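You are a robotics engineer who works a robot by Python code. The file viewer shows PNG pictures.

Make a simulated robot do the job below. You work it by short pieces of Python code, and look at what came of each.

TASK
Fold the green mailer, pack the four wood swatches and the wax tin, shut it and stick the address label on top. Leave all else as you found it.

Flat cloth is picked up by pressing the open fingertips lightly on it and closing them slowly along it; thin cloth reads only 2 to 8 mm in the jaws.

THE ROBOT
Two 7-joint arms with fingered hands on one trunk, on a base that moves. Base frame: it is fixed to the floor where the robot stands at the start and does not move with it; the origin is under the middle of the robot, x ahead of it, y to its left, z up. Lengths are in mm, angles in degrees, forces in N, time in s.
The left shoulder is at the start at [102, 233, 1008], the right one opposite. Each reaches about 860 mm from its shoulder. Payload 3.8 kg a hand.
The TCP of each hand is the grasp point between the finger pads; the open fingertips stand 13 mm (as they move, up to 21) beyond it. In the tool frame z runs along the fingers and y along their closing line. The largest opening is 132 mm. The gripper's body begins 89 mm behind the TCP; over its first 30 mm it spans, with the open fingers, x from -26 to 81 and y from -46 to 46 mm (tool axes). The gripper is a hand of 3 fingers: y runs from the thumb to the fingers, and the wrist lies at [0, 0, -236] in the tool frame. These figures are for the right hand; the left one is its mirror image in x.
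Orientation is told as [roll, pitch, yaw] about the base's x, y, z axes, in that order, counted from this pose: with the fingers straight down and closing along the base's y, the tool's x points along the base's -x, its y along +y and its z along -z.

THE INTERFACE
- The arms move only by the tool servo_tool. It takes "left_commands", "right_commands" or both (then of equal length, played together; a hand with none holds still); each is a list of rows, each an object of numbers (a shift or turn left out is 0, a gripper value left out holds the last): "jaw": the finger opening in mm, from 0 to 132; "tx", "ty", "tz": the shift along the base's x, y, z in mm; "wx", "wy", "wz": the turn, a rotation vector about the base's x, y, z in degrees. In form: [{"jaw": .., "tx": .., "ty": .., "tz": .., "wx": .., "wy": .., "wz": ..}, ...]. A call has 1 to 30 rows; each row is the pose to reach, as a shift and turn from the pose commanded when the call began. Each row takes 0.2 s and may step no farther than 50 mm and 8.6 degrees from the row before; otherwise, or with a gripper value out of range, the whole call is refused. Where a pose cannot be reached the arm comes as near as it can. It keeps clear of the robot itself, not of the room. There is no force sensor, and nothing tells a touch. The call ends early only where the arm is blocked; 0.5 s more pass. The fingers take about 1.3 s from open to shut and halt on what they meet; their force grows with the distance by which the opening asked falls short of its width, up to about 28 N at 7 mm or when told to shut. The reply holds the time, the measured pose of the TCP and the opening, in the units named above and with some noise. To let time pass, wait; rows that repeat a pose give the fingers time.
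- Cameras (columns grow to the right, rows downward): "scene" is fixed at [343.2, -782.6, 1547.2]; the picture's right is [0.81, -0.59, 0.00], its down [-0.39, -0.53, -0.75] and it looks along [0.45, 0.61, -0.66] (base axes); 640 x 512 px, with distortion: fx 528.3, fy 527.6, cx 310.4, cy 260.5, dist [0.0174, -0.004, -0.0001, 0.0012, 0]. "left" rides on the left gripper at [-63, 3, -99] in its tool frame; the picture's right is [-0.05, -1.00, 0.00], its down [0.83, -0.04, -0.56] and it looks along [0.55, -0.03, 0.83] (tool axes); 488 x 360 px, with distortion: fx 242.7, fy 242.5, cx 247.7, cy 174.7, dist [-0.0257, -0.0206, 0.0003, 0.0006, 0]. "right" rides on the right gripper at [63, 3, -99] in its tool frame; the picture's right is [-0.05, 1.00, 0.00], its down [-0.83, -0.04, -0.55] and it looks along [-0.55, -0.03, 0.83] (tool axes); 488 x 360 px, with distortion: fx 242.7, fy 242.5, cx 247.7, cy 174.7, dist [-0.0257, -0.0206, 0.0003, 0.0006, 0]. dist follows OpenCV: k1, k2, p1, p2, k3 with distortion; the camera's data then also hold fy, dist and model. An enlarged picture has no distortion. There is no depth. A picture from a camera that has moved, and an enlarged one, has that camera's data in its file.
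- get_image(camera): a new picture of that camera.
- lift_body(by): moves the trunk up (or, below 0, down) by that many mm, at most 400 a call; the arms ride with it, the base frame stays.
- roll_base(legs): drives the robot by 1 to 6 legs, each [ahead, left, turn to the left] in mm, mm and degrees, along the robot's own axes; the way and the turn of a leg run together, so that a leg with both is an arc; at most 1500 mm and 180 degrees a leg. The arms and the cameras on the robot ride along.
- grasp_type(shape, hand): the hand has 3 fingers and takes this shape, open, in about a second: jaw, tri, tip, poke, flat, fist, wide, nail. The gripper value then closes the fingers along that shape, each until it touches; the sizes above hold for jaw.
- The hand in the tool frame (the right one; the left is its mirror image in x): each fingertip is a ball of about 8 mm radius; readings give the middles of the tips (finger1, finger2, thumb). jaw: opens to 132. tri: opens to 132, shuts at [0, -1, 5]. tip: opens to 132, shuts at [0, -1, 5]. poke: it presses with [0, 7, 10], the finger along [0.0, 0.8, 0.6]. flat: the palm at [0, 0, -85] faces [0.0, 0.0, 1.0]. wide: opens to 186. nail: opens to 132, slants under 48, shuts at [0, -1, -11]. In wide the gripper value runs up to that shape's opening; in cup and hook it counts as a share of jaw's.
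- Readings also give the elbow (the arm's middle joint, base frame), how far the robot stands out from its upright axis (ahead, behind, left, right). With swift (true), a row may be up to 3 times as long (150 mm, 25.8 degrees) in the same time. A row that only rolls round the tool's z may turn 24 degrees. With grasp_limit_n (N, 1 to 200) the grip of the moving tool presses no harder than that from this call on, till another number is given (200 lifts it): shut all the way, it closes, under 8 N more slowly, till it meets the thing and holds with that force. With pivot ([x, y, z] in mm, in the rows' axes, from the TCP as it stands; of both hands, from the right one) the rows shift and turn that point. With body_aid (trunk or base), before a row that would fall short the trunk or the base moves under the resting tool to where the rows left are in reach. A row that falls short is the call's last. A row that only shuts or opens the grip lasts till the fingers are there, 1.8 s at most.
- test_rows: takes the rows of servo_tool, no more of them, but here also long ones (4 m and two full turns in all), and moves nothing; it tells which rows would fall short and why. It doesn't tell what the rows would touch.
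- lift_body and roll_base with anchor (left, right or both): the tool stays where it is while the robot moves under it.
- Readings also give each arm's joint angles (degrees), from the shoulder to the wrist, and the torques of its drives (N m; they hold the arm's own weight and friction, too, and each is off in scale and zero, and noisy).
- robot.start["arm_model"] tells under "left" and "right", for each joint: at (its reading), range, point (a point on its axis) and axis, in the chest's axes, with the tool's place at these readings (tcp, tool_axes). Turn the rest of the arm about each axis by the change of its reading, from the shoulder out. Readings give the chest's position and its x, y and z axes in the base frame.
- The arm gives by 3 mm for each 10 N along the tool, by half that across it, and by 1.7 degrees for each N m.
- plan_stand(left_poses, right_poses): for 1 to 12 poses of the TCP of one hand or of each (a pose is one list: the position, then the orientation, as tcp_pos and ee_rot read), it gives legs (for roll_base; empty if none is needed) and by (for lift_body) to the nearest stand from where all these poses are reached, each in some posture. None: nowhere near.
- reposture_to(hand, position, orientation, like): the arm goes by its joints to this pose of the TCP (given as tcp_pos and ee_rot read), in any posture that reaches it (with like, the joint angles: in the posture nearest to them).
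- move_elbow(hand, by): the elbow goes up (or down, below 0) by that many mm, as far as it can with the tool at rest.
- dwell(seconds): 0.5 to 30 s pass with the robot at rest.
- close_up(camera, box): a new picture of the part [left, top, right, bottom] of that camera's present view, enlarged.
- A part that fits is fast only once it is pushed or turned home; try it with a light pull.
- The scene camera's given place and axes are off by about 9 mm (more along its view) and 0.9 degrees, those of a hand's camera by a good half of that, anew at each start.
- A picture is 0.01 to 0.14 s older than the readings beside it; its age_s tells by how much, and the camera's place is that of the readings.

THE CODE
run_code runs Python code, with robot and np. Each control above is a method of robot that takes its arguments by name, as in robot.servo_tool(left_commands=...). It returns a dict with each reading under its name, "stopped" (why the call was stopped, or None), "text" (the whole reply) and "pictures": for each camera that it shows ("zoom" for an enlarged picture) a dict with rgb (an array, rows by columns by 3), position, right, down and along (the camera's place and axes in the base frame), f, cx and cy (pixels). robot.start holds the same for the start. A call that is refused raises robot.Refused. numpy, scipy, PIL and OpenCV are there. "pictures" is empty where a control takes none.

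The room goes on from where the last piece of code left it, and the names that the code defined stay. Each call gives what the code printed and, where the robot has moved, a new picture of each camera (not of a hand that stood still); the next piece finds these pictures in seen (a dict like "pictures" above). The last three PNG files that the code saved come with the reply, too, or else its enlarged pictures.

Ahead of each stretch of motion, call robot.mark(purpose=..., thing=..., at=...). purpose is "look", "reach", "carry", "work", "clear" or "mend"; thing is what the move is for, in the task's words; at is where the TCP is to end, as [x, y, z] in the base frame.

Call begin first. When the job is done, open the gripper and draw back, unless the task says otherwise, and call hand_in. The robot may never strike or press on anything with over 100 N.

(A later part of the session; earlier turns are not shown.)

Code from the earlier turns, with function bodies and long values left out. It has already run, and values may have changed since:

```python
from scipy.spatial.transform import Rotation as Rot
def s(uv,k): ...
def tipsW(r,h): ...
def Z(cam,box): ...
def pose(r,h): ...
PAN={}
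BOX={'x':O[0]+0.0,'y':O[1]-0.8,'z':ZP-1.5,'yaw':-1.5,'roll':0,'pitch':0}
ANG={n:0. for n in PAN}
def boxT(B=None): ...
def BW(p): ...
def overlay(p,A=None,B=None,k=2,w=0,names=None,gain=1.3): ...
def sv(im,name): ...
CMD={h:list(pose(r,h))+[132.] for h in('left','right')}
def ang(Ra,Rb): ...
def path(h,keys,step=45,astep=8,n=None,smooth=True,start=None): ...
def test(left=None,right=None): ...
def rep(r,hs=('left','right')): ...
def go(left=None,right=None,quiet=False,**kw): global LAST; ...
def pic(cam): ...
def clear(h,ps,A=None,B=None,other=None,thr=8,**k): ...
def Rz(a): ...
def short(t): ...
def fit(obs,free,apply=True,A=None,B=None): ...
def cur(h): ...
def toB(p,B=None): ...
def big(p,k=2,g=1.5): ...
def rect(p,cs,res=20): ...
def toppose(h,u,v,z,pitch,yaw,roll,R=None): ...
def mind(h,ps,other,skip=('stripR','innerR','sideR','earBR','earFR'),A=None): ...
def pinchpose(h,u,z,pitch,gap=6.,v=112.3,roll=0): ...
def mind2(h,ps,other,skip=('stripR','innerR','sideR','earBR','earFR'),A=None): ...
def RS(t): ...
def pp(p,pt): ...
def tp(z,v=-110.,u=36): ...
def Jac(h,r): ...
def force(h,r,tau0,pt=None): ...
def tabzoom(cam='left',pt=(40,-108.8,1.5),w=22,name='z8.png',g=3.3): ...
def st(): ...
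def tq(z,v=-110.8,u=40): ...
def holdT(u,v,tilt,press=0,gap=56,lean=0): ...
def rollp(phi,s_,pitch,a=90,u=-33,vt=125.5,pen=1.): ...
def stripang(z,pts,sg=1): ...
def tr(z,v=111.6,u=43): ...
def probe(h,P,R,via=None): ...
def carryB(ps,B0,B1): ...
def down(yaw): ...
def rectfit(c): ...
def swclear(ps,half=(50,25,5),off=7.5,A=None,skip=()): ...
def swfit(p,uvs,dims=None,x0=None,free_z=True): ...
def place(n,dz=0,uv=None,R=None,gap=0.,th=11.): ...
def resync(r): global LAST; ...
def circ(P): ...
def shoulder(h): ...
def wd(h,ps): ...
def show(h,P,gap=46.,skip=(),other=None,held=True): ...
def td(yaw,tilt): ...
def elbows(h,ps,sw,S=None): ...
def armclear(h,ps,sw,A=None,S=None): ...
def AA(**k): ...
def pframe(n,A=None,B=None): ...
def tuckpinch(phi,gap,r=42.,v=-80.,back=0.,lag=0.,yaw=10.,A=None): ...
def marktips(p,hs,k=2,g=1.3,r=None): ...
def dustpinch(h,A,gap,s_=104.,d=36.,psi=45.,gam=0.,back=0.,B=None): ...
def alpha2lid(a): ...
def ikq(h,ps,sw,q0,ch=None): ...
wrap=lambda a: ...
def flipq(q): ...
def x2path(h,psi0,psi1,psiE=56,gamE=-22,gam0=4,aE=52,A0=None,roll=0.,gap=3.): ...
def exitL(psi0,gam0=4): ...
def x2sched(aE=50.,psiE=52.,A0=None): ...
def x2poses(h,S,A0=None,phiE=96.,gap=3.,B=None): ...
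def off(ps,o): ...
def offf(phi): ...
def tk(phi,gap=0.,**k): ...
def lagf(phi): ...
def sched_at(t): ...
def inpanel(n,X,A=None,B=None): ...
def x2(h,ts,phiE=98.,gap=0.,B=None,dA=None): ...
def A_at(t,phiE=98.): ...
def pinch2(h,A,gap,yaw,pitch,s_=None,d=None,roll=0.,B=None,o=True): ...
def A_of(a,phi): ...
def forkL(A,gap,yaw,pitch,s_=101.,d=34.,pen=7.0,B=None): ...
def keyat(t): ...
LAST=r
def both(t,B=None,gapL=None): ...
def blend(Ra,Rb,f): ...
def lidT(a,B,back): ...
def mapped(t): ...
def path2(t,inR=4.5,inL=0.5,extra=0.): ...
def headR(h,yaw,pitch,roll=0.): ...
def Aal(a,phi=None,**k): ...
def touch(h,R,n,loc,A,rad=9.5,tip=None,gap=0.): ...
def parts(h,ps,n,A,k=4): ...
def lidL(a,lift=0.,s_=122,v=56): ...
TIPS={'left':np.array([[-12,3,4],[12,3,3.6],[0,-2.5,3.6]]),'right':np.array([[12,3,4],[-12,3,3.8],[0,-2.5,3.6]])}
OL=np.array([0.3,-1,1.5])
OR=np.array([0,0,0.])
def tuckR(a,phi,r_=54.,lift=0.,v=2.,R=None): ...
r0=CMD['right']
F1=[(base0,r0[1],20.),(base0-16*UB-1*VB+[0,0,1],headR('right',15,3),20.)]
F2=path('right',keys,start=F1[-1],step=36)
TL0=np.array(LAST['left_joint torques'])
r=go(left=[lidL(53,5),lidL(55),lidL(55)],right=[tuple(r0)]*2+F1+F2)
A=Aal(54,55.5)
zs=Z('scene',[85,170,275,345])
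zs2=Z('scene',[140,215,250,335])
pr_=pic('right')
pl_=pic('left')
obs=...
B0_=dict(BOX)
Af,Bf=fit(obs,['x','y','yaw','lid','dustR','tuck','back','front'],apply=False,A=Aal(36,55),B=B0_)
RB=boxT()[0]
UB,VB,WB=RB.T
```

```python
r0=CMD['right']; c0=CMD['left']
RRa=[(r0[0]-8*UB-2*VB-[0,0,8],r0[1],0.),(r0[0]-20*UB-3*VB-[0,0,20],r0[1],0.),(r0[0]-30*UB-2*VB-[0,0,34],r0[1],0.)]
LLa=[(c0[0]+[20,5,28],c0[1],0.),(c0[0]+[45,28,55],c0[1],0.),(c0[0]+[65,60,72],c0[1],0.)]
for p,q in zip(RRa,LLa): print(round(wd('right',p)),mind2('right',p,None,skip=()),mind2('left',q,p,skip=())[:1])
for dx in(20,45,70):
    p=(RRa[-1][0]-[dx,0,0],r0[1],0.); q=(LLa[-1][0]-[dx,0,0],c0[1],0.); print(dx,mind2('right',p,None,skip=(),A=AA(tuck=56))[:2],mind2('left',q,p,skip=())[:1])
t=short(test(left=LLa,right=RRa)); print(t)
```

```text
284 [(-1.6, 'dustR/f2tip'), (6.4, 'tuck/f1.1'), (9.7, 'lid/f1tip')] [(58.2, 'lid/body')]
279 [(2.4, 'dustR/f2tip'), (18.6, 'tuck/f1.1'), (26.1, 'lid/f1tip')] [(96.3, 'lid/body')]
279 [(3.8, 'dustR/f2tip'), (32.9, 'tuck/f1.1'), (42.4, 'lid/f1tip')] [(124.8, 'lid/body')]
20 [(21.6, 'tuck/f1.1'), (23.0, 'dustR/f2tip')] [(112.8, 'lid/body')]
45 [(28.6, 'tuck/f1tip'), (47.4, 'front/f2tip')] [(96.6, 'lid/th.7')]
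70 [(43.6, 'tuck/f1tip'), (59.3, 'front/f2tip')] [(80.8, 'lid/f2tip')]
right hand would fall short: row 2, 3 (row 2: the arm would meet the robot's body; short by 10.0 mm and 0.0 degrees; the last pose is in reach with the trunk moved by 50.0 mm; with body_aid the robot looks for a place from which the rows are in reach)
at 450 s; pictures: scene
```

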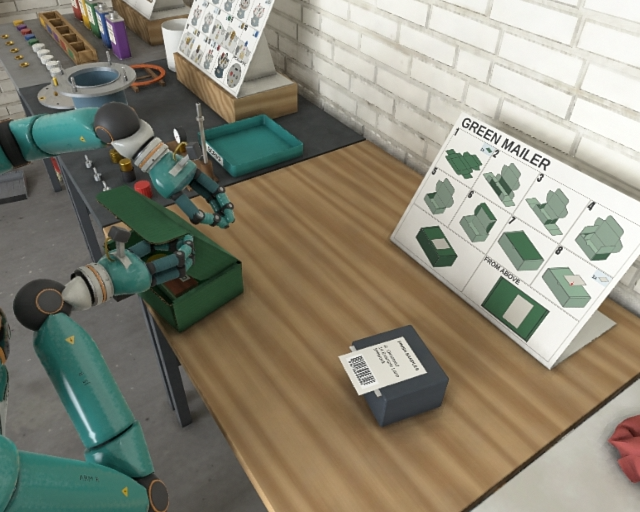

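```python
for dy,dp in((0,-4),(6,0),(6,-4),(10,-4),(14,-4),(14,-8)):
    Rn=lambda f: Rz(dy*f)@Rot.from_rotvec(np.radians(dp*f)*np.cross([0,0,1.],r0[1][:,2])/np.linalg.norm(np.cross([0,0,1.],r0[1][:,2]))).as_matrix()@r0[1]
    RRa=[(r0[0]-8*UB-2*VB-[0,0,8],Rn(.4),0.),(r0[0]-18*UB-4*VB-[0,0,18],Rn(.8),0.),(r0[0]-23*UB-4*VB-[0,0,25],Rn(1),0.)]
    print(dy,dp,np.round(RRa[-1][1][:,2],2).tolist(),round(wd('right',RRa[-1])),mind2('right',RRa[-1],None,skip=(),A=AA(tuck=55)),short(test(right=RRa))[:110])
```

```text
0 -4 [0.98, 0.17, -0.09] 284 [(2.1, 'dustR/f2tip'), (14.6, 'tuck/f1.3'), (32.1, 'lid/f1tip')] right hand would fall short: row 2, 3 (row 2: the arm would meet the robot's body; short by 6.0 mm and 1.0 deg
6 0 [0.95, 0.27, -0.16] 264 [(2.6, 'dustR/f2tip'), (14.8, 'tuck/f1.2'), (31.6, 'lid/f1tip')] every row is in reach
6 -4 [0.96, 0.27, -0.09] 270 [(2.0, 'dustR/f2tip'), (15.5, 'tuck/f1.2'), (32.1, 'lid/f1tip')] every row is in reach
10 -4 [0.94, 0.34, -0.09] 262 [(1.9, 'dustR/f2tip'), (15.8, 'tuck/f1.1'), (32.0, 'lid/f1tip')] every row is in reach
14 -4 [0.91, 0.4, -0.09] 256 [(1.9, 'dustR/f2tip'), (16.0, 'tuck/f1.1'), (32.0, 'lid/f1tip')] every row is in reach
14 -8 [0.91, 0.41, -0.02] 263 [(1.2, 'dustR/f2tip'), (16.3, 'tuck/f1.1'), (32.5, 'lid/f1tip')] every row is in reach
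at 452 s; pictures: scene
```

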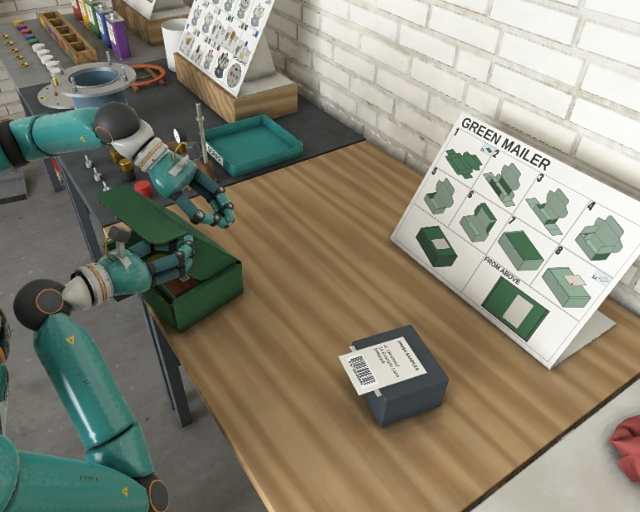

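```python
dy,dp=7,-4
robot.mark(purpose='mend',thing='green mailer',at=[float(x) for x in r0[0]-23*UB-[0,0,25]])
r=go(right=[(r0[0],r0[1],16.)])
if r['right_finger_gap']>12:
    RRa=[(r0[0]-8*UB-2*VB-[0,0,8],Rn(.4),16.),(r0[0]-18*UB-3*VB-[0,0,18],Rn(.8),16.),(r0[0]-23*UB-3*VB-[0,0,25],Rn(1),16.)]
    r=go(left=LLa,right=RRa)
zs=Z('scene',[85,170,275,345]); sv(overlay(zs,k=2,gain=1.4),'a.png')
```

```text
NOTE ["right joints allow a turn about the tool's z of: [60.0, -360.0]"]
right tcp [ 586.1 -132.   973. ] err [ 1.  -1.4 -0.4] aerr [ 0.3 -0.2  0. ] gap 16.2 tips [[12.3, 15.8, 5.3], [-12.3, 14.6, 4.6], [-0.6, -16.9, 3.7]] 
    q [50.8, 11.3, -50.4, 136.2, -38.2, -90.9, 132.7] tau [8.97, -2.0, 2.32, 3.82, -0.65, 0.73, -0.01] elbow [340.7, -392.8, 807.9]
t 453.7 stopped None chest [151.6, -149.7, 1098.3]
NOTE ["left joints allow a turn about the tool's z of: [70.0, -270.0]", "right joints allow a turn about the tool's z of: [60.0, -360.0]"]
left tcp [ 742.2  -33.4 1033.8] err [ 0.3  0.5 -2.9] aerr [0.  0.1 0.1] gap 0.1 tips [[-12.1, 3.3, 5.4], [12.5, 2.4, 4.7], [0.3, -1.9, 2.8]] 
    q [84.8, 62.0, -31.2, 97.4, -91.9, 69.0, -95.2] tau [14.23, 6.03, 7.38, 1.01, 0.03, -0.8, 0.03] elbow [442.0, 293.4, 1060.9]
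right tcp [ 563.7 -136.   948.3] err [ 1.   0.8 -0.1] aerr [ 0.2 -0.2  0.3] gap 16.3 tips [[12.3, 15.8, 5.3], [-12.2, 16.0, 4.4], [-0.6, -16.9, 3.7]] 
    q [44.3, 20.7, -54.7, 139.8, -39.6, -79.0, 139.0] tau [7.63, -0.66, 2.51, 4.49, -0.72, 0.66, -0.02] elbow [312.6, -453.5, 801.5]
t 455.5 stopped None chest [151.6, -149.7, 1098.2]
at 456 s; pictures: scene, right, left, a.png
```

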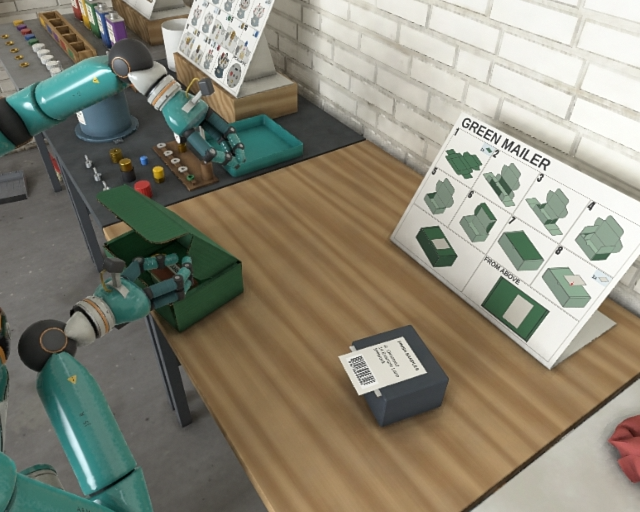

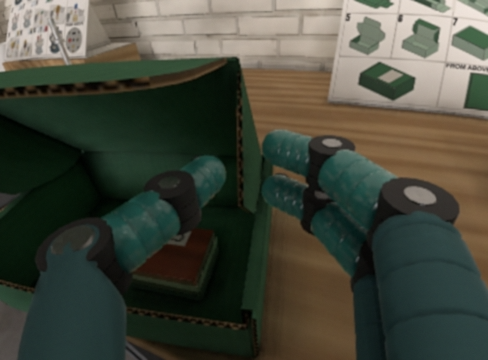

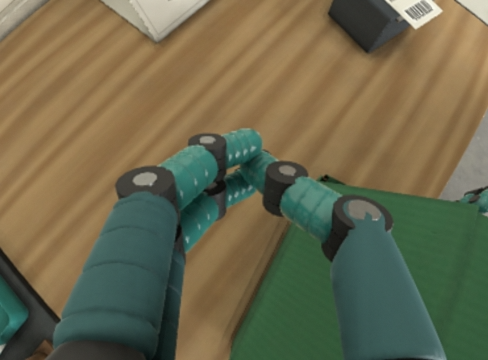

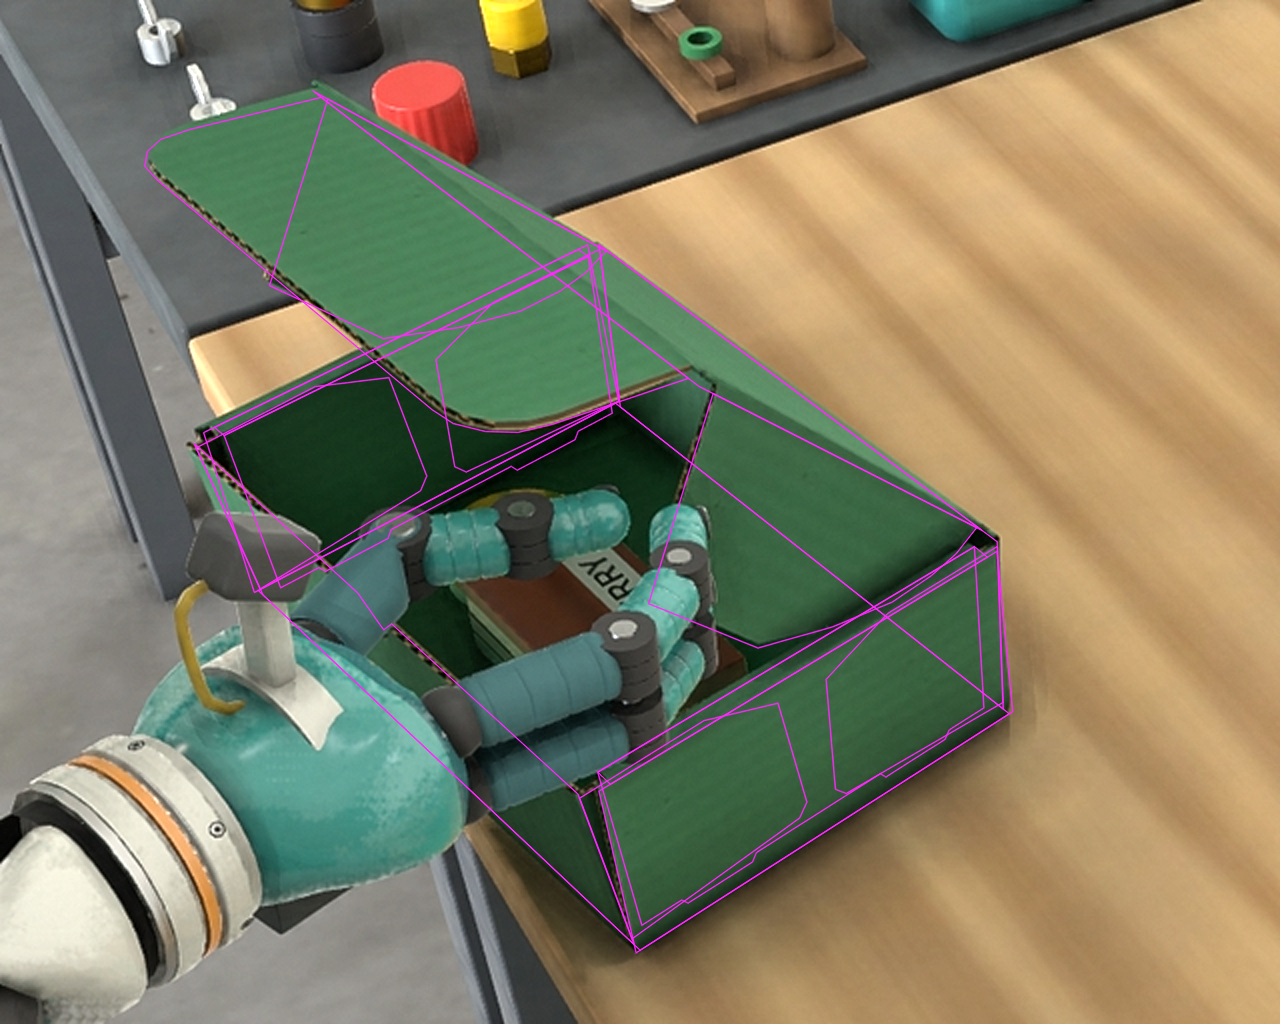

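```python
ANG['tuck']=40.; ANG['lid']=42.3
dB=np.array([-96.,86.,0])
for f in(0.1,0.2,0.35,0.5,0.75,1):
    p=(CMD['right'][0]+dB*f,CMD['right'][1],16.); q=(CMD['left'][0]+dB*f,CMD['left'][1],1.); print(f,mind2('right',p,None,skip=())[:2],mind2('left',q,p,skip=())[:1])
def carry_cmd(r):
    """after a base move: keep the old tracking error"""
    global LAST
    for h in('left','right'):
        p0,R0_=pose(LAST,h); p1,R1=pose(r,h); M=R1@R0_.T
        yaw=np.degrees(np.arctan2(M[1,0],M[0,0])); CMD[h]=[p1-Rz(yaw)@(p0-CMD[h][0]),Rz(yaw)@CMD[h][1],CMD[h][2]]
    LAST=r
robot.mark(purpose='mend',thing='green mailer',at=[float(x) for x in CMD['right'][0]+dB])
r=robot.roll_base(legs=[[-96,86,0]]); carry_cmd(r); rep(r); print(r['robot x, y, heading'])
zs=Z('scene',[85,170,275,345]); sv(overlay(zs,k=2,gain=1.4),'a.png')
```

```text
0.1 [(6.2, 'dustR/f2tip'), (28.0, 'tuck/f1tip')] [(117.9, 'lid/th.7')]
0.2 [(10.9, 'dustR/f2tip'), (26.2, 'tuck/f1tip')] [(111.5, 'lid/th.7')]
0.35 [(25.0, 'dustR/f2tip'), (27.7, 'tuck/f1.1')] [(102.0, 'lid/th.7')]
0.5 [(30.2, 'tuck/f1.1'), (42.6, 'dustR/f2tip')] [(93.2, 'lid/th.7')]
0.75 [(37.0, 'tuck/f1tip'), (57.4, 'front/f2tip')] [(80.4, 'lid/th.7')]
1 [(50.5, 'tuck/f1tip'), (66.9, 'front/f2tip')] [(70.3, 'tuck/th.6')]
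left tcp [ 647.8   51.3 1034.6] err [ 0.3  0.5 -2.9] aerr [0.  0.1 0.1] gap 0.1 tips [[-12.1, 3.3, 5.4], [12.5, 2.4, 4.7], [0.3, -1.9, 2.8]] 
    q [84.7, 62.1, -31.2, 97.5, -91.9, 69.0, -95.1] tau [14.95, 6.28, 6.81, 0.9, 0.03, -0.83, -0.05] elbow [349.6, 377.9, 1061.2]
right tcp [469.9 -51.7 948.9] err [ 1.   0.8 -0.1] aerr [ 0.2 -0.2  0.3] gap 16.3 tips [[12.3, 15.8, 5.3], [-12.2, 16.0, 4.4], [-0.6, -16.9, 3.7]] 
    q [44.3, 20.7, -54.7, 139.8, -39.6, -79.0, 139.0] tau [7.46, -0.19, 2.63, 4.38, -0.66, 0.67, -0.03] elbow [223.5, -365.8, 798.9]
t 457.6 stopped None chest [58.7, -64.7, 1098.3]
[26.3, -62.8, -0.1]
at 458 s; pictures: scene, right, left, a.png
```

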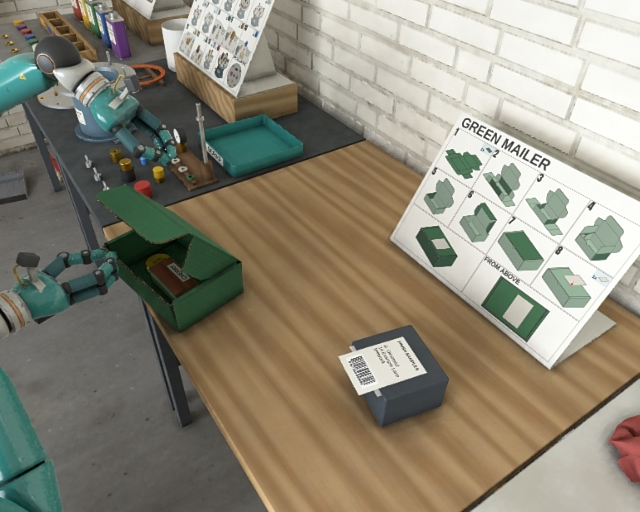

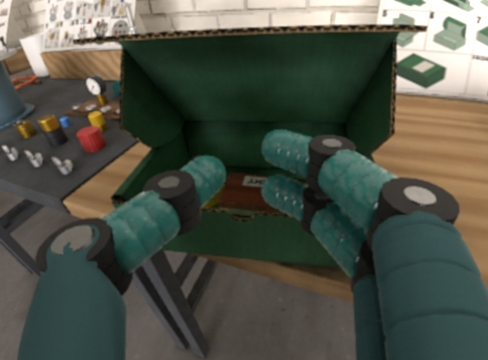

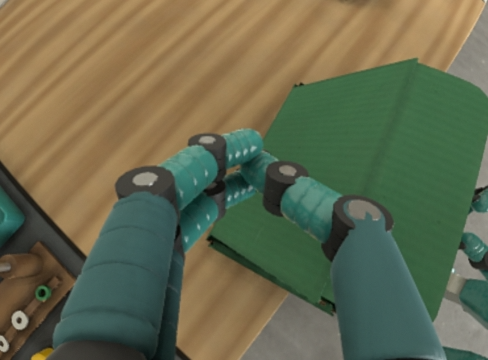

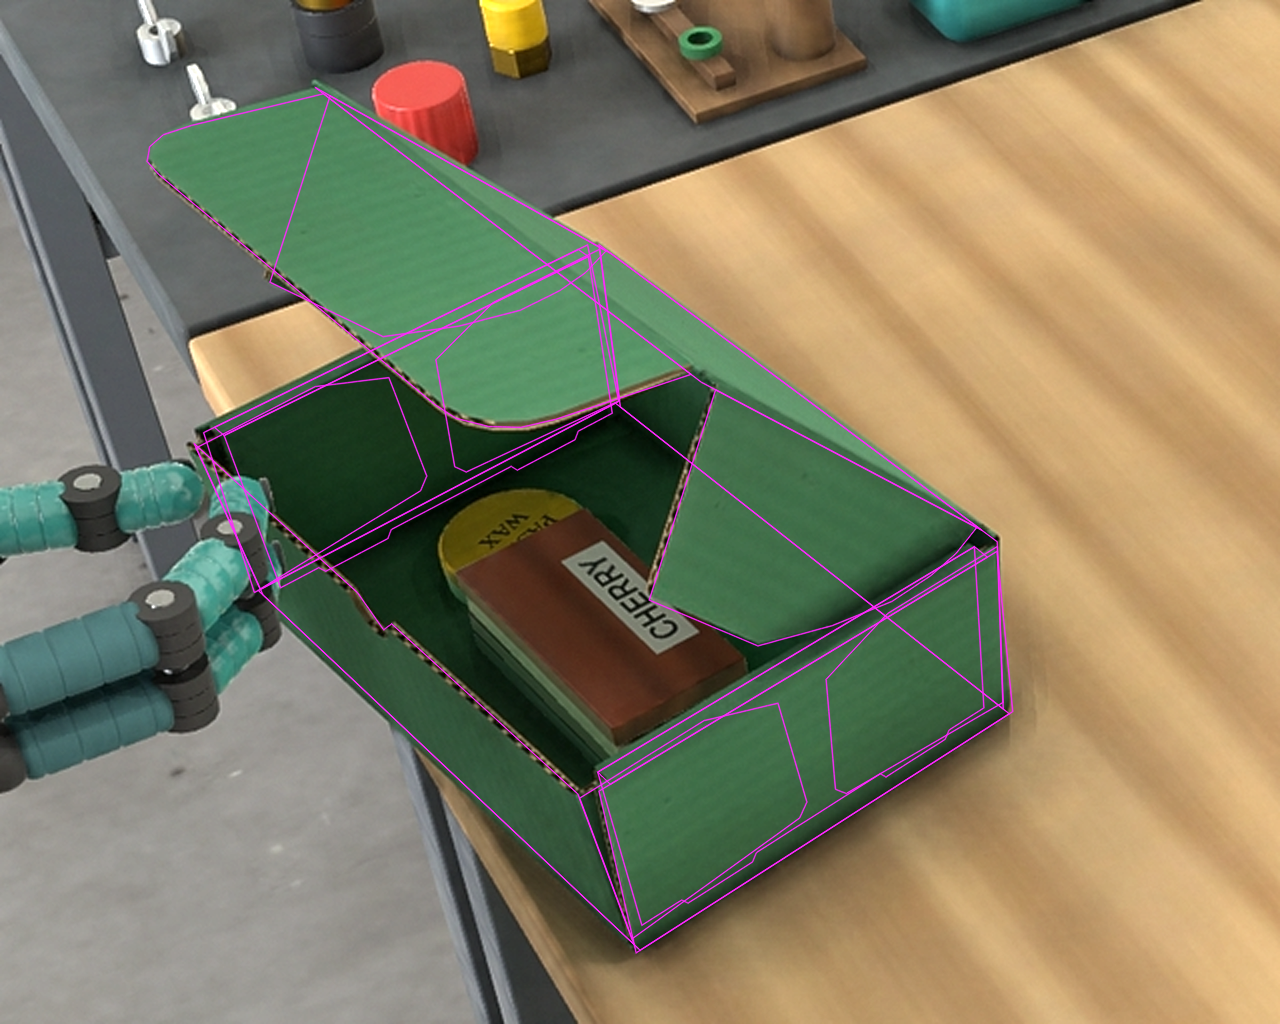

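```python
import inspect
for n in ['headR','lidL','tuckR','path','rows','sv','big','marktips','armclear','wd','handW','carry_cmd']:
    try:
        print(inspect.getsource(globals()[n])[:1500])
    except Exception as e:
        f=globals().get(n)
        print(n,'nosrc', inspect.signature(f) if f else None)
for n in PAN: print(n,PAN[n][0] if not isinstance(PAN[n][0],np.ndarray) else '', np.round(PAN[n][1].min(0)),np.round(PAN[n][1].max(0)))
ps_=pic('scene'); pr_=pic('right'); pl_=pic('left')
from PIL import Image
Image.fromarray(overlay(ps_,k=2)).save('/tmp/a.png')
Image.fromarray(overlay(pr_,k=2)).save('/tmp/b.png')
Image.fromarray(overlay(pl_,k=2)).save('/tmp/c.png')
```

```text
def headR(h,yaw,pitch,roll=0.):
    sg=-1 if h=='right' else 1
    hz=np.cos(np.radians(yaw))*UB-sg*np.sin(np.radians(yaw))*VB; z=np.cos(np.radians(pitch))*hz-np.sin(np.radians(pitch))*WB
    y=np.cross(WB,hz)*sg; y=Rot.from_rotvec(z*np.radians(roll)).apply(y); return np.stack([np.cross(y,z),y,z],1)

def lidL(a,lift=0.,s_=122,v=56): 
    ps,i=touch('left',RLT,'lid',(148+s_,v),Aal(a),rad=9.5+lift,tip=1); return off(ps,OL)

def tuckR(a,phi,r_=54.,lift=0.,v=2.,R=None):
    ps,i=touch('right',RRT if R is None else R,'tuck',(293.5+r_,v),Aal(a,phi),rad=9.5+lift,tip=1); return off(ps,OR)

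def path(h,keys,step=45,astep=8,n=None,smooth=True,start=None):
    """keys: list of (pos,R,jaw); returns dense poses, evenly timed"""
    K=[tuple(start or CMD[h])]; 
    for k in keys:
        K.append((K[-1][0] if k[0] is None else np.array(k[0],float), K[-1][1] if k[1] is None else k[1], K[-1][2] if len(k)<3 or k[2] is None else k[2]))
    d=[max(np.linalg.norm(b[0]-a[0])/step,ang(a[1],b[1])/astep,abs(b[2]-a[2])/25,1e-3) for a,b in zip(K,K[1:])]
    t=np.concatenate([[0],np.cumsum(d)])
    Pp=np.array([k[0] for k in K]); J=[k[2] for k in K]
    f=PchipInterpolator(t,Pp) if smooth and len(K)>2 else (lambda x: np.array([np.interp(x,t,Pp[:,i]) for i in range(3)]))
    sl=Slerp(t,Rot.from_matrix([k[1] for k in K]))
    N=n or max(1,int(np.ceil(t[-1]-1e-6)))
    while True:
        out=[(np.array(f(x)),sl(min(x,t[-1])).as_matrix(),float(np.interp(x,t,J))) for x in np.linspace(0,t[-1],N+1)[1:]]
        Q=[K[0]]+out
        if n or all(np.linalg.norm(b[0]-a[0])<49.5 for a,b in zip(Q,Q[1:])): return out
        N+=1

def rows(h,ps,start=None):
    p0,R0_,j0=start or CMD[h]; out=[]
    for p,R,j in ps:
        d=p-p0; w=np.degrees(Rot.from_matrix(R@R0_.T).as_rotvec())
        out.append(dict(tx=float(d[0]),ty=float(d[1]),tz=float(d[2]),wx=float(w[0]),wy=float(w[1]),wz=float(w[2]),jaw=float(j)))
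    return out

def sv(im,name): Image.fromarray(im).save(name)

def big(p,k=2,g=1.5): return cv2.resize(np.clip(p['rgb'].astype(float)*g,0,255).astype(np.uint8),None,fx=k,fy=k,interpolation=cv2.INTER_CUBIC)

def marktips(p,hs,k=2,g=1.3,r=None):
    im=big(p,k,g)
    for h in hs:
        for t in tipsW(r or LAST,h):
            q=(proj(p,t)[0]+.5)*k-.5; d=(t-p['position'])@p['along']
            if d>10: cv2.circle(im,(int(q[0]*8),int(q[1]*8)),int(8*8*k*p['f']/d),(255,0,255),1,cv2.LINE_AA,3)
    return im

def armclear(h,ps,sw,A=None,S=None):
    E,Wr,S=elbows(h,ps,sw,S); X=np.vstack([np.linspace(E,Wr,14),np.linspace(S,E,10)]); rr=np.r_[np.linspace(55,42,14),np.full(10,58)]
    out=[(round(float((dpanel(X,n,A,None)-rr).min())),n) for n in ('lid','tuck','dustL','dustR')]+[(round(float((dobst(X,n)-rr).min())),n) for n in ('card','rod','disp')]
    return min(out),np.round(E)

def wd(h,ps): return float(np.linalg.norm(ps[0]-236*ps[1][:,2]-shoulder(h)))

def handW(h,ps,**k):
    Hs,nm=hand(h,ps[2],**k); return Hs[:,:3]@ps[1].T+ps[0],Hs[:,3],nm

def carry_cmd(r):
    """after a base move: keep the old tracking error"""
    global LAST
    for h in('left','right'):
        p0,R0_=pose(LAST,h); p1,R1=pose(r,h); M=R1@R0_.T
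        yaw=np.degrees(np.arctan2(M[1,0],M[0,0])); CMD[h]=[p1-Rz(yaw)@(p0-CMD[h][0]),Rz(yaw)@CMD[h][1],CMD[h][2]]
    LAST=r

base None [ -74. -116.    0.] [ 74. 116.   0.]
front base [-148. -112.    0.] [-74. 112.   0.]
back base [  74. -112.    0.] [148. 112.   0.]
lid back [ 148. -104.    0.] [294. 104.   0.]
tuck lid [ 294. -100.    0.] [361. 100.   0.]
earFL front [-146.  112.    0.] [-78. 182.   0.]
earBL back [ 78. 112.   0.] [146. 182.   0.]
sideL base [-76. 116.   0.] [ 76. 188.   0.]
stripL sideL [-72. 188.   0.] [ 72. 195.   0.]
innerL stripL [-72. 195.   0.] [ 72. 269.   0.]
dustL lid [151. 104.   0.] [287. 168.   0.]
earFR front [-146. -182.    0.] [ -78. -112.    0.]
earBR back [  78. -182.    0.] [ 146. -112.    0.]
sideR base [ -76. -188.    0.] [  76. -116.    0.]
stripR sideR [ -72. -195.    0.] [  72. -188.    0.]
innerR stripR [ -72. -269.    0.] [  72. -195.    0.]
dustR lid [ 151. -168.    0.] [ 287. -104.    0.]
at 460 s; pictures: a.png, b.png, c.png
```

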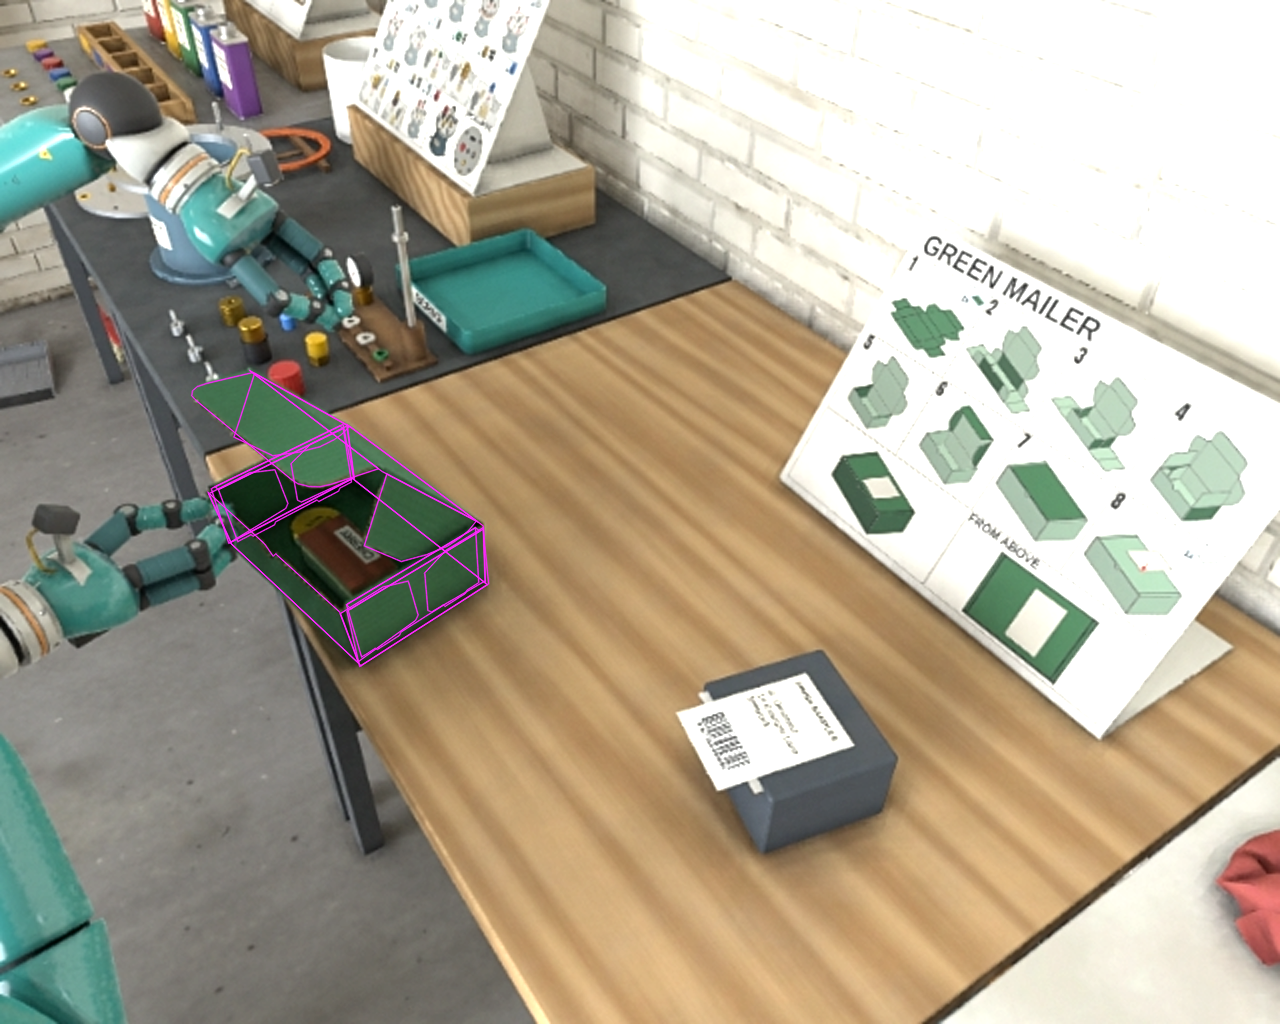

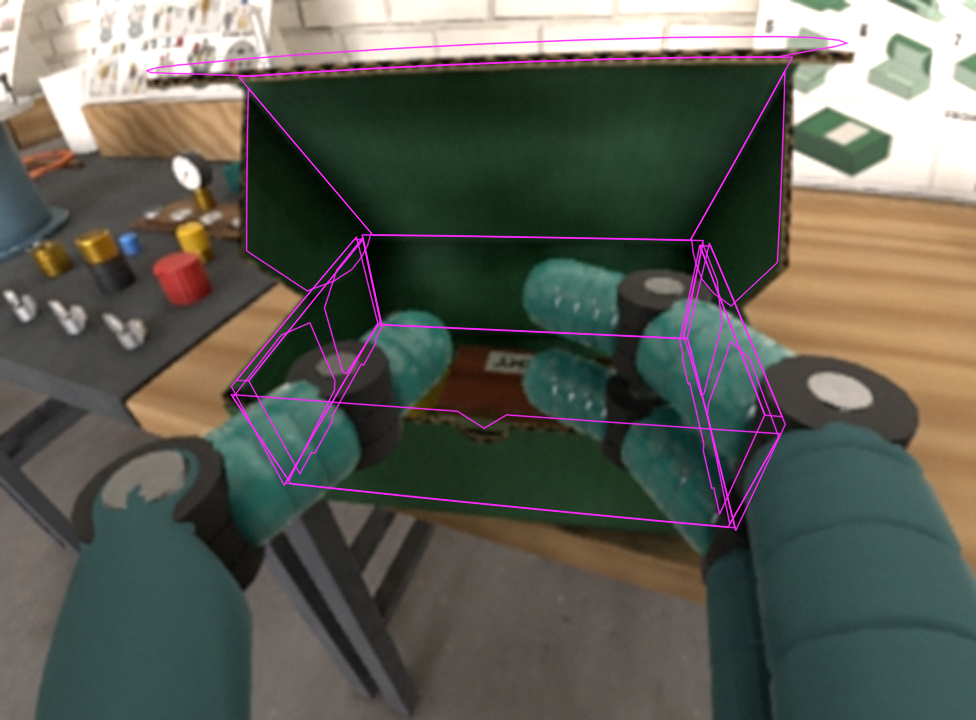

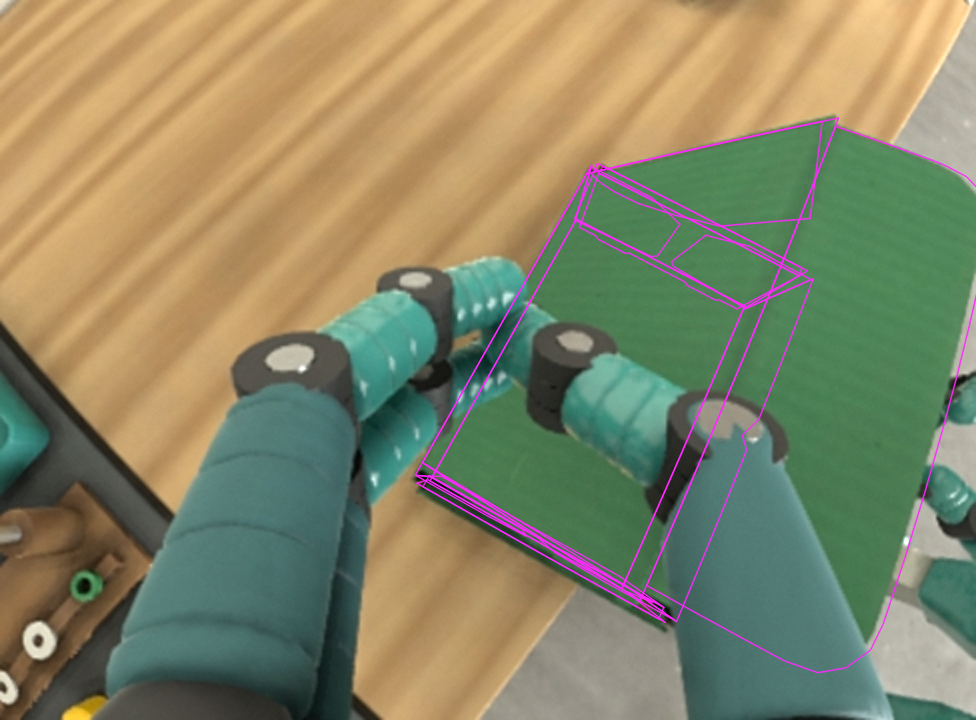

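```python
print(OL,OR,TIPS)
def setB(B=None):
    global RB,UB,VB,WB
    RB=boxT(B)[0]; UB,VB,WB=RB.T
def baseR(h,yaw,pitch,roll=0.):
    sg=-1 if h=='right' else 1
    hz=np.array([np.cos(np.radians(yaw)),np.sin(np.radians(yaw)),0]); z=np.cos(np.radians(pitch))*hz-np.sin(np.radians(pitch))*np.array([0,0,1.])
    y=np.cross([0,0,1.],hz)*sg; y=Rot.from_rotvec(z*np.radians(roll)).apply(y); return np.stack([np.cross(y,z),y,z],1)
setB()
print(np.round(baseR('right',17,9),2)); print(np.round(CMD['right'][1],2))
B0=dict(BOX); B1=dict(BOX,x=688.,y=-12.,yaw=4.)
def pushpose(B,gapu=0.,v=-12,z=838,pitch=12,dy=-2.5):
    R,t=boxT(B); p=t+R@np.array([-74-3.5-2-15-gapu,v,0]); p[2]=z
    return (p,baseR('right',B['yaw']+dy,pitch),80.)
def lerpB(a,b,f): return {k:a[k]+(b[k]-a[k])*f for k in a}
k0=pushpose(B0,gapu=14); k1=pushpose(B0); k2=pushpose(B1)
mid=(np.array([478,-49,900.]),blend(CMD['right'][1],k0[1],.5),60.)
PR=path('right',[mid,k0],step=30)+path('right',[k1,k2],step=12,start=k0)
print(len(PR))
print(short(test(right=PR)))
for q in PR[:7]: print(np.round(q[0]),q[2],clear('right',q,thr=20),round(wd('right',q)))
print(clear('right',k1,thr=6),clear('right',k2,B=B1,thr=20))
```

```text
[ 0.3 -1.   1.5] [0. 0. 0.] {'left': array([[-12. ,   3. ,   4. ],
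       [ 12. ,   3. ,   3.6],
       [  0. ,  -2.5,   3.6]]), 'right': array([[ 12. ,   3. ,   4. ],
       [-12. ,   3. ,   3.8],
       [  0. ,  -2.5,   3.6]])}
[[ 0.1  0.3  0.9]
 [ 0.1 -1.   0.3]
 [ 1.   0.  -0.2]]
[[ 0.1  0.3  0.9]
 [ 0.  -1.   0.3]
 [ 1.  -0.  -0.1]]
13
every row is in reach
[474. -50. 922.] 40.15793990586282 [] 287
[479. -49. 895.] 61.64002869849048 [] 309
[484. -48. 867.] 70.82001434924524 [('front', 'f1tip', 16.1)] 331
[490. -47. 838.] 80.0 [('front', 'thtip', 13.6)] 353
[502. -45. 838.] 80.0 [('front', 'thtip', 1.9), ('table', 'f2tip', 19.9)] 360
[513. -44. 838.] 80.0 [('base', 'f2tip', 16.6), ('front', 'f1tip', -8.5), ('table', 'f2tip', 17.3)] 368
[525. -42. 838.] 80.0 [('base', 'f2tip', 14.3), ('front', 'th.2', -8.7), ('table', 'f2tip', 17.3)] 377
[('front', 'thtip', -0.3)] [('front', 'thtip', -0.3), ('table', 'f2tip', 17.3)]
at 462 s; pictures: scene
```

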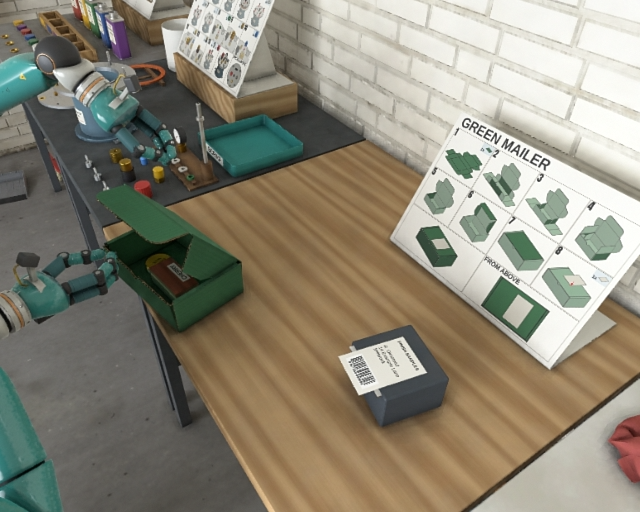

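```python
BOX.update(B1); setB(); RLT=headR('left',50,42); hL=lidL(39,lift=32); BOX.update(B0); setB()
print(hL[0],CMD['left'][0],ang(hL[1],CMD['left'][1]))
PL=[tuple(CMD['left'])]*4+path('left',[hL],n=9)
fs=[0]*5+list(np.linspace(0,1,9)[1:])
for q,f in zip(PL,fs): print(np.round(q[0]),clear('left',q,B=lerpB(B0,B1,f),thr=40))
print(short(test(left=PL,right=PR)))
```

```text
[ 720.1   39.3 1008. ] [ 647.5   50.8 1037.5] 8.938542451771648
[ 648.   51. 1038.] []
[ 648.   51. 1038.] []
[ 648.   51. 1038.] []
[ 648.   51. 1038.] []
[ 656.   50. 1034.] []
[ 664.   48. 1031.] []
[ 672.   47. 1028.] []
[ 680.   46. 1024.] []
[ 688.   44. 1021.] []
[ 696.   43. 1018.] []
[ 704.   42. 1015.] []
[ 712.   41. 1011.] [('lid', 'f2.1', 35.9), ('tuck', 'f2.3', 37.3)]
[ 720.   39. 1008.] [('lid', 'f2.1', 30.5), ('tuck', 'f2.3', 31.7)]
every row is in reach
at 464 s; pictures: scene
```

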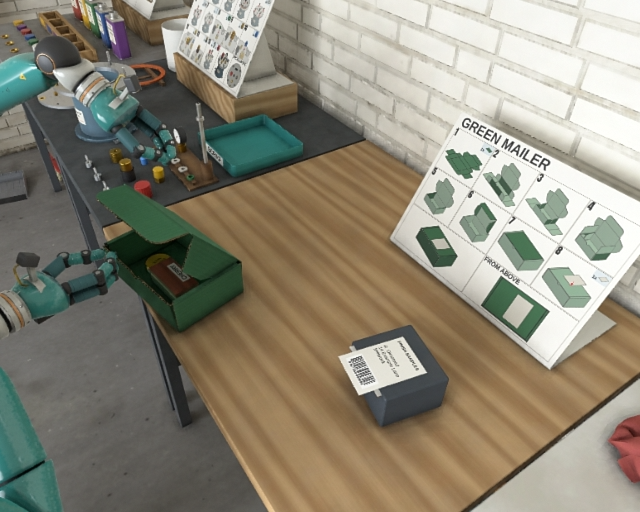

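```python
robot.mark(purpose='mend',thing='green mailer: slide it back from the table edge',at=[float(x) for x in k2[0]])
r=go(left=PL,right=PR)
BOX.update(B1); setB()
ps_=Z('scene',[100,110,340,302]); pr_=pic('right'); pl_=pic('left')
sv(overlay(ps_,k=2 if ps_['rgb'].shape[1]<600 else 1.5),'/tmp/a.png'); sv(overlay(pr_),'/tmp/b.png'); sv(overlay(pl_),'/tmp/c.png')
print(ps_['rgb'].shape)
```

```text
NOTE ["left joints allow a turn about the tool's z of: [80.0, -300.0]", "right joints allow a turn about the tool's z of: [30.0, -360.0]"]
left tcp [ 719.7   39.6 1004.9] err [-0.4  0.3 -3.1] aerr [0.3 0.1 0.1] gap 0.1 tips [[-12.1, 3.3, 5.4], [12.5, 2.4, 4.7], [0.3, -1.9, 2.8]] 
    q [89.2, 53.9, -37.2, 84.5, -102.0, 65.1, -92.1] tau [16.19, 5.16, 7.2, 2.07, -0.01, -0.8, 0.03] elbow [378.6, 335.3, 1054.5]
right tcp [594.1 -31.  836.5] err [-0.5 -0.4 -1.5] aerr [ 0.2 -0.3  0.3] gap 80.0 tips [[11.5, 47.5, 5.1], [-12.5, 47.0, 5.2], [0.6, -49.0, 4.1]] 
    q [50.1, 9.5, -48.3, 103.1, -44.3, -73.0, 153.7] tau [10.9, -2.52, 2.8, 5.53, -0.78, 0.41, -0.08] elbow [244.4, -300.8, 804.1]
t 467.7 stopped None chest [58.6, -64.5, 1098.0]
(512, 640, 3)
at 468 s; pictures: scene, right, left, a.png, b.png, c.png
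```

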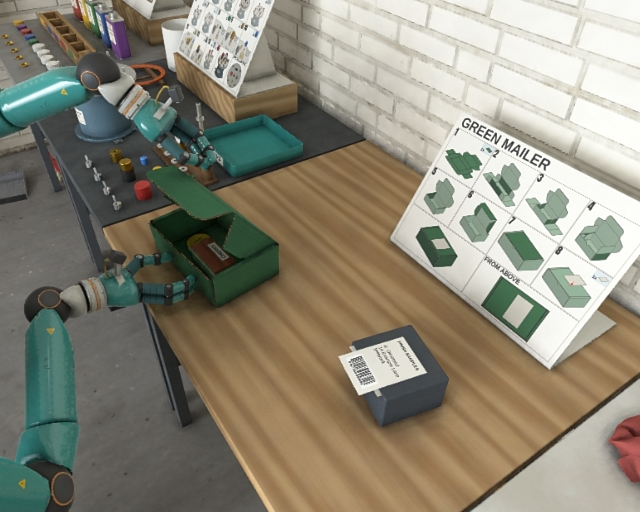

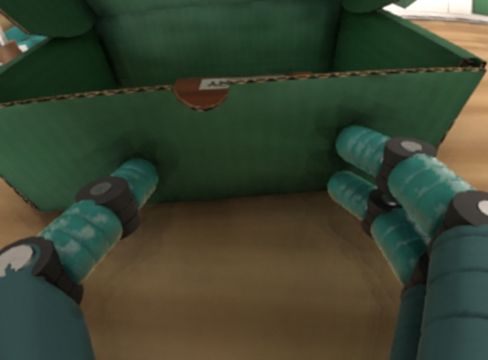

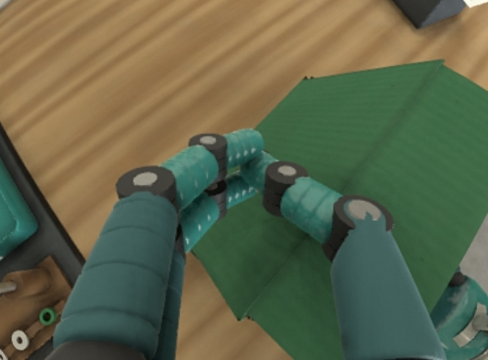

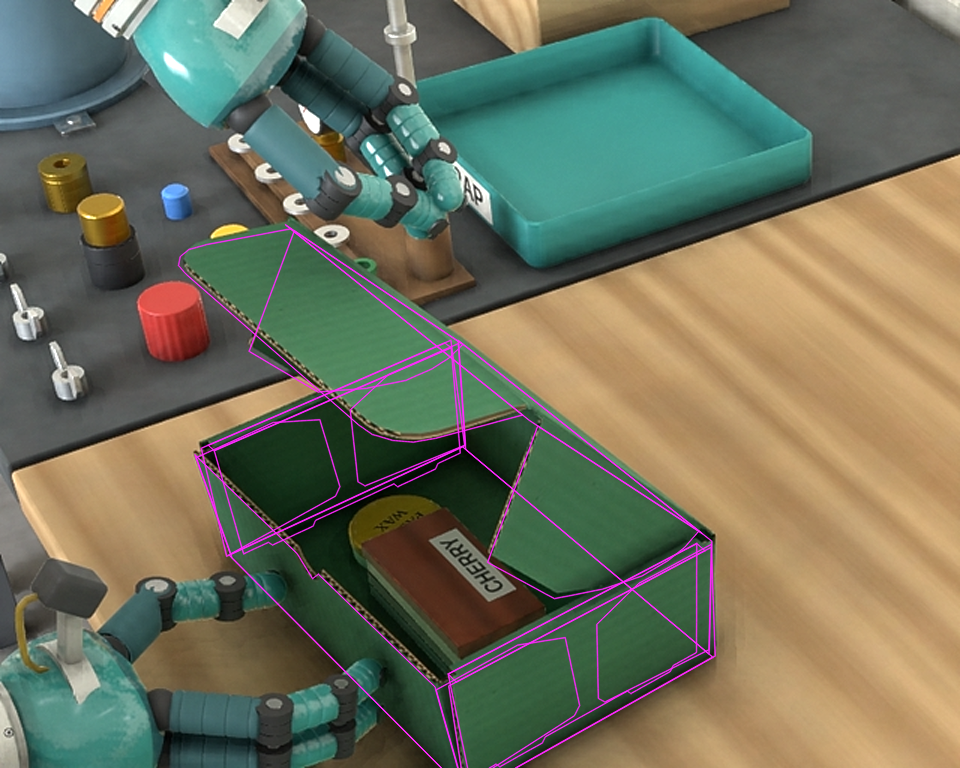

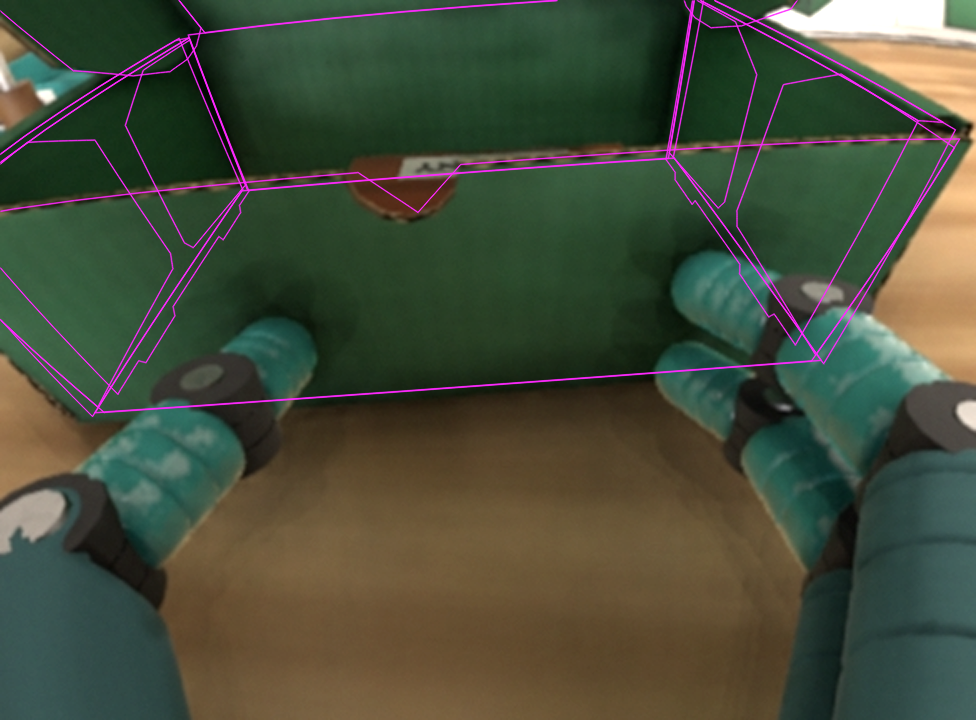

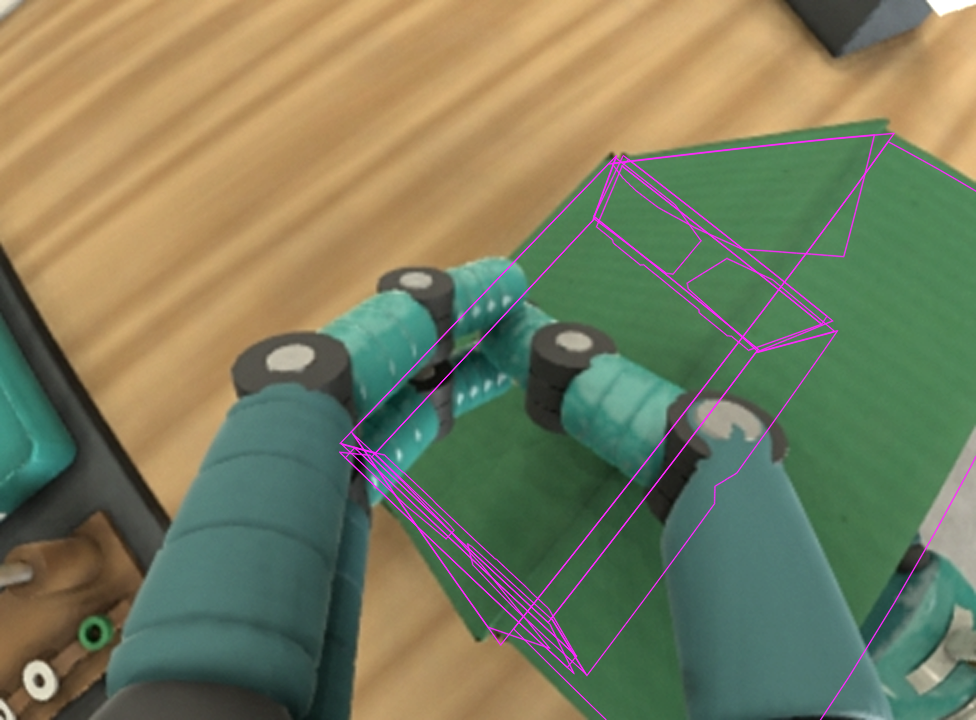

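```python
def U(x,y,k): return (np.array([x,y])+.5)/k-.5
obs=[('front',(-148,-112,0),ps_,U(438,686,1.5)),('front',(-148,112,0),ps_,U(196,453,1.5)),
     ('back',(148,-112,0),ps_,U(712,535,1.5)),('base',(74,-116,0),ps_,U(715,654,1.5)),
     ('lid',(293.5,-104.5,0),ps_,U(536,415,1.5)),('lid',(293.5,104.5,0),ps_,U(290,224,1.5)),
     ('lid',(293.5,-104.5,-1.5),pl_,U(886,122,2)),('lid',(293.5,104.5,-1.5),pl_,U(479,638,2)),('back',(148,-112,0),pl_,U(612,154,2)),
     ('front',((-148,-100,0),(-148,100,0)),pr_,U(100,200,2)),('front',((-148,-100,0),(-148,100,0)),pr_,U(800,146,2)),
     ('front',((-148,0,0),(-100,0,0)),pr_,U(404,216,2)),
     ('tuck',((361,-60,0),(361,60,0)),ps_,U(280,348,1.5))]
a,b=fit(obs,['x','y','yaw','lid','tuck'],apply=True); setB()
print('alpha',ANG['lid']+ANG['back']-90, toB(tipsW(LAST,'right')), inpanel('front',tipsW(LAST,'right')))
print(inpanel('lid',tipsW(LAST,'left')))
```

```text
{'x': 690.1, 'y': -10.8, 'yaw': 4.1, 'lid': 41.6, 'tuck': 41.7} res mm [1.4 0.8 1.2 0.4 1.1 2.4 0.2 1.3 0.4 0.6 0.7 2.7 0. ]
alpha 38.302204541924624 [[-91.8 -61.1  45.7]
 [-96.5 -60.3  22.2]
 [-91.1  35.5  35.5]] [[-121.6  -61.1  -13. ]
 [ -98.6  -60.3  -19.9]
 [-111.4   35.5  -13.3]]
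[[276.6  40.9 -56.6]
 [269.9  53.5 -36.4]
 [277.3  45.5 -43.7]]
at 468 s; pictures: none, as the robot has not moved
```

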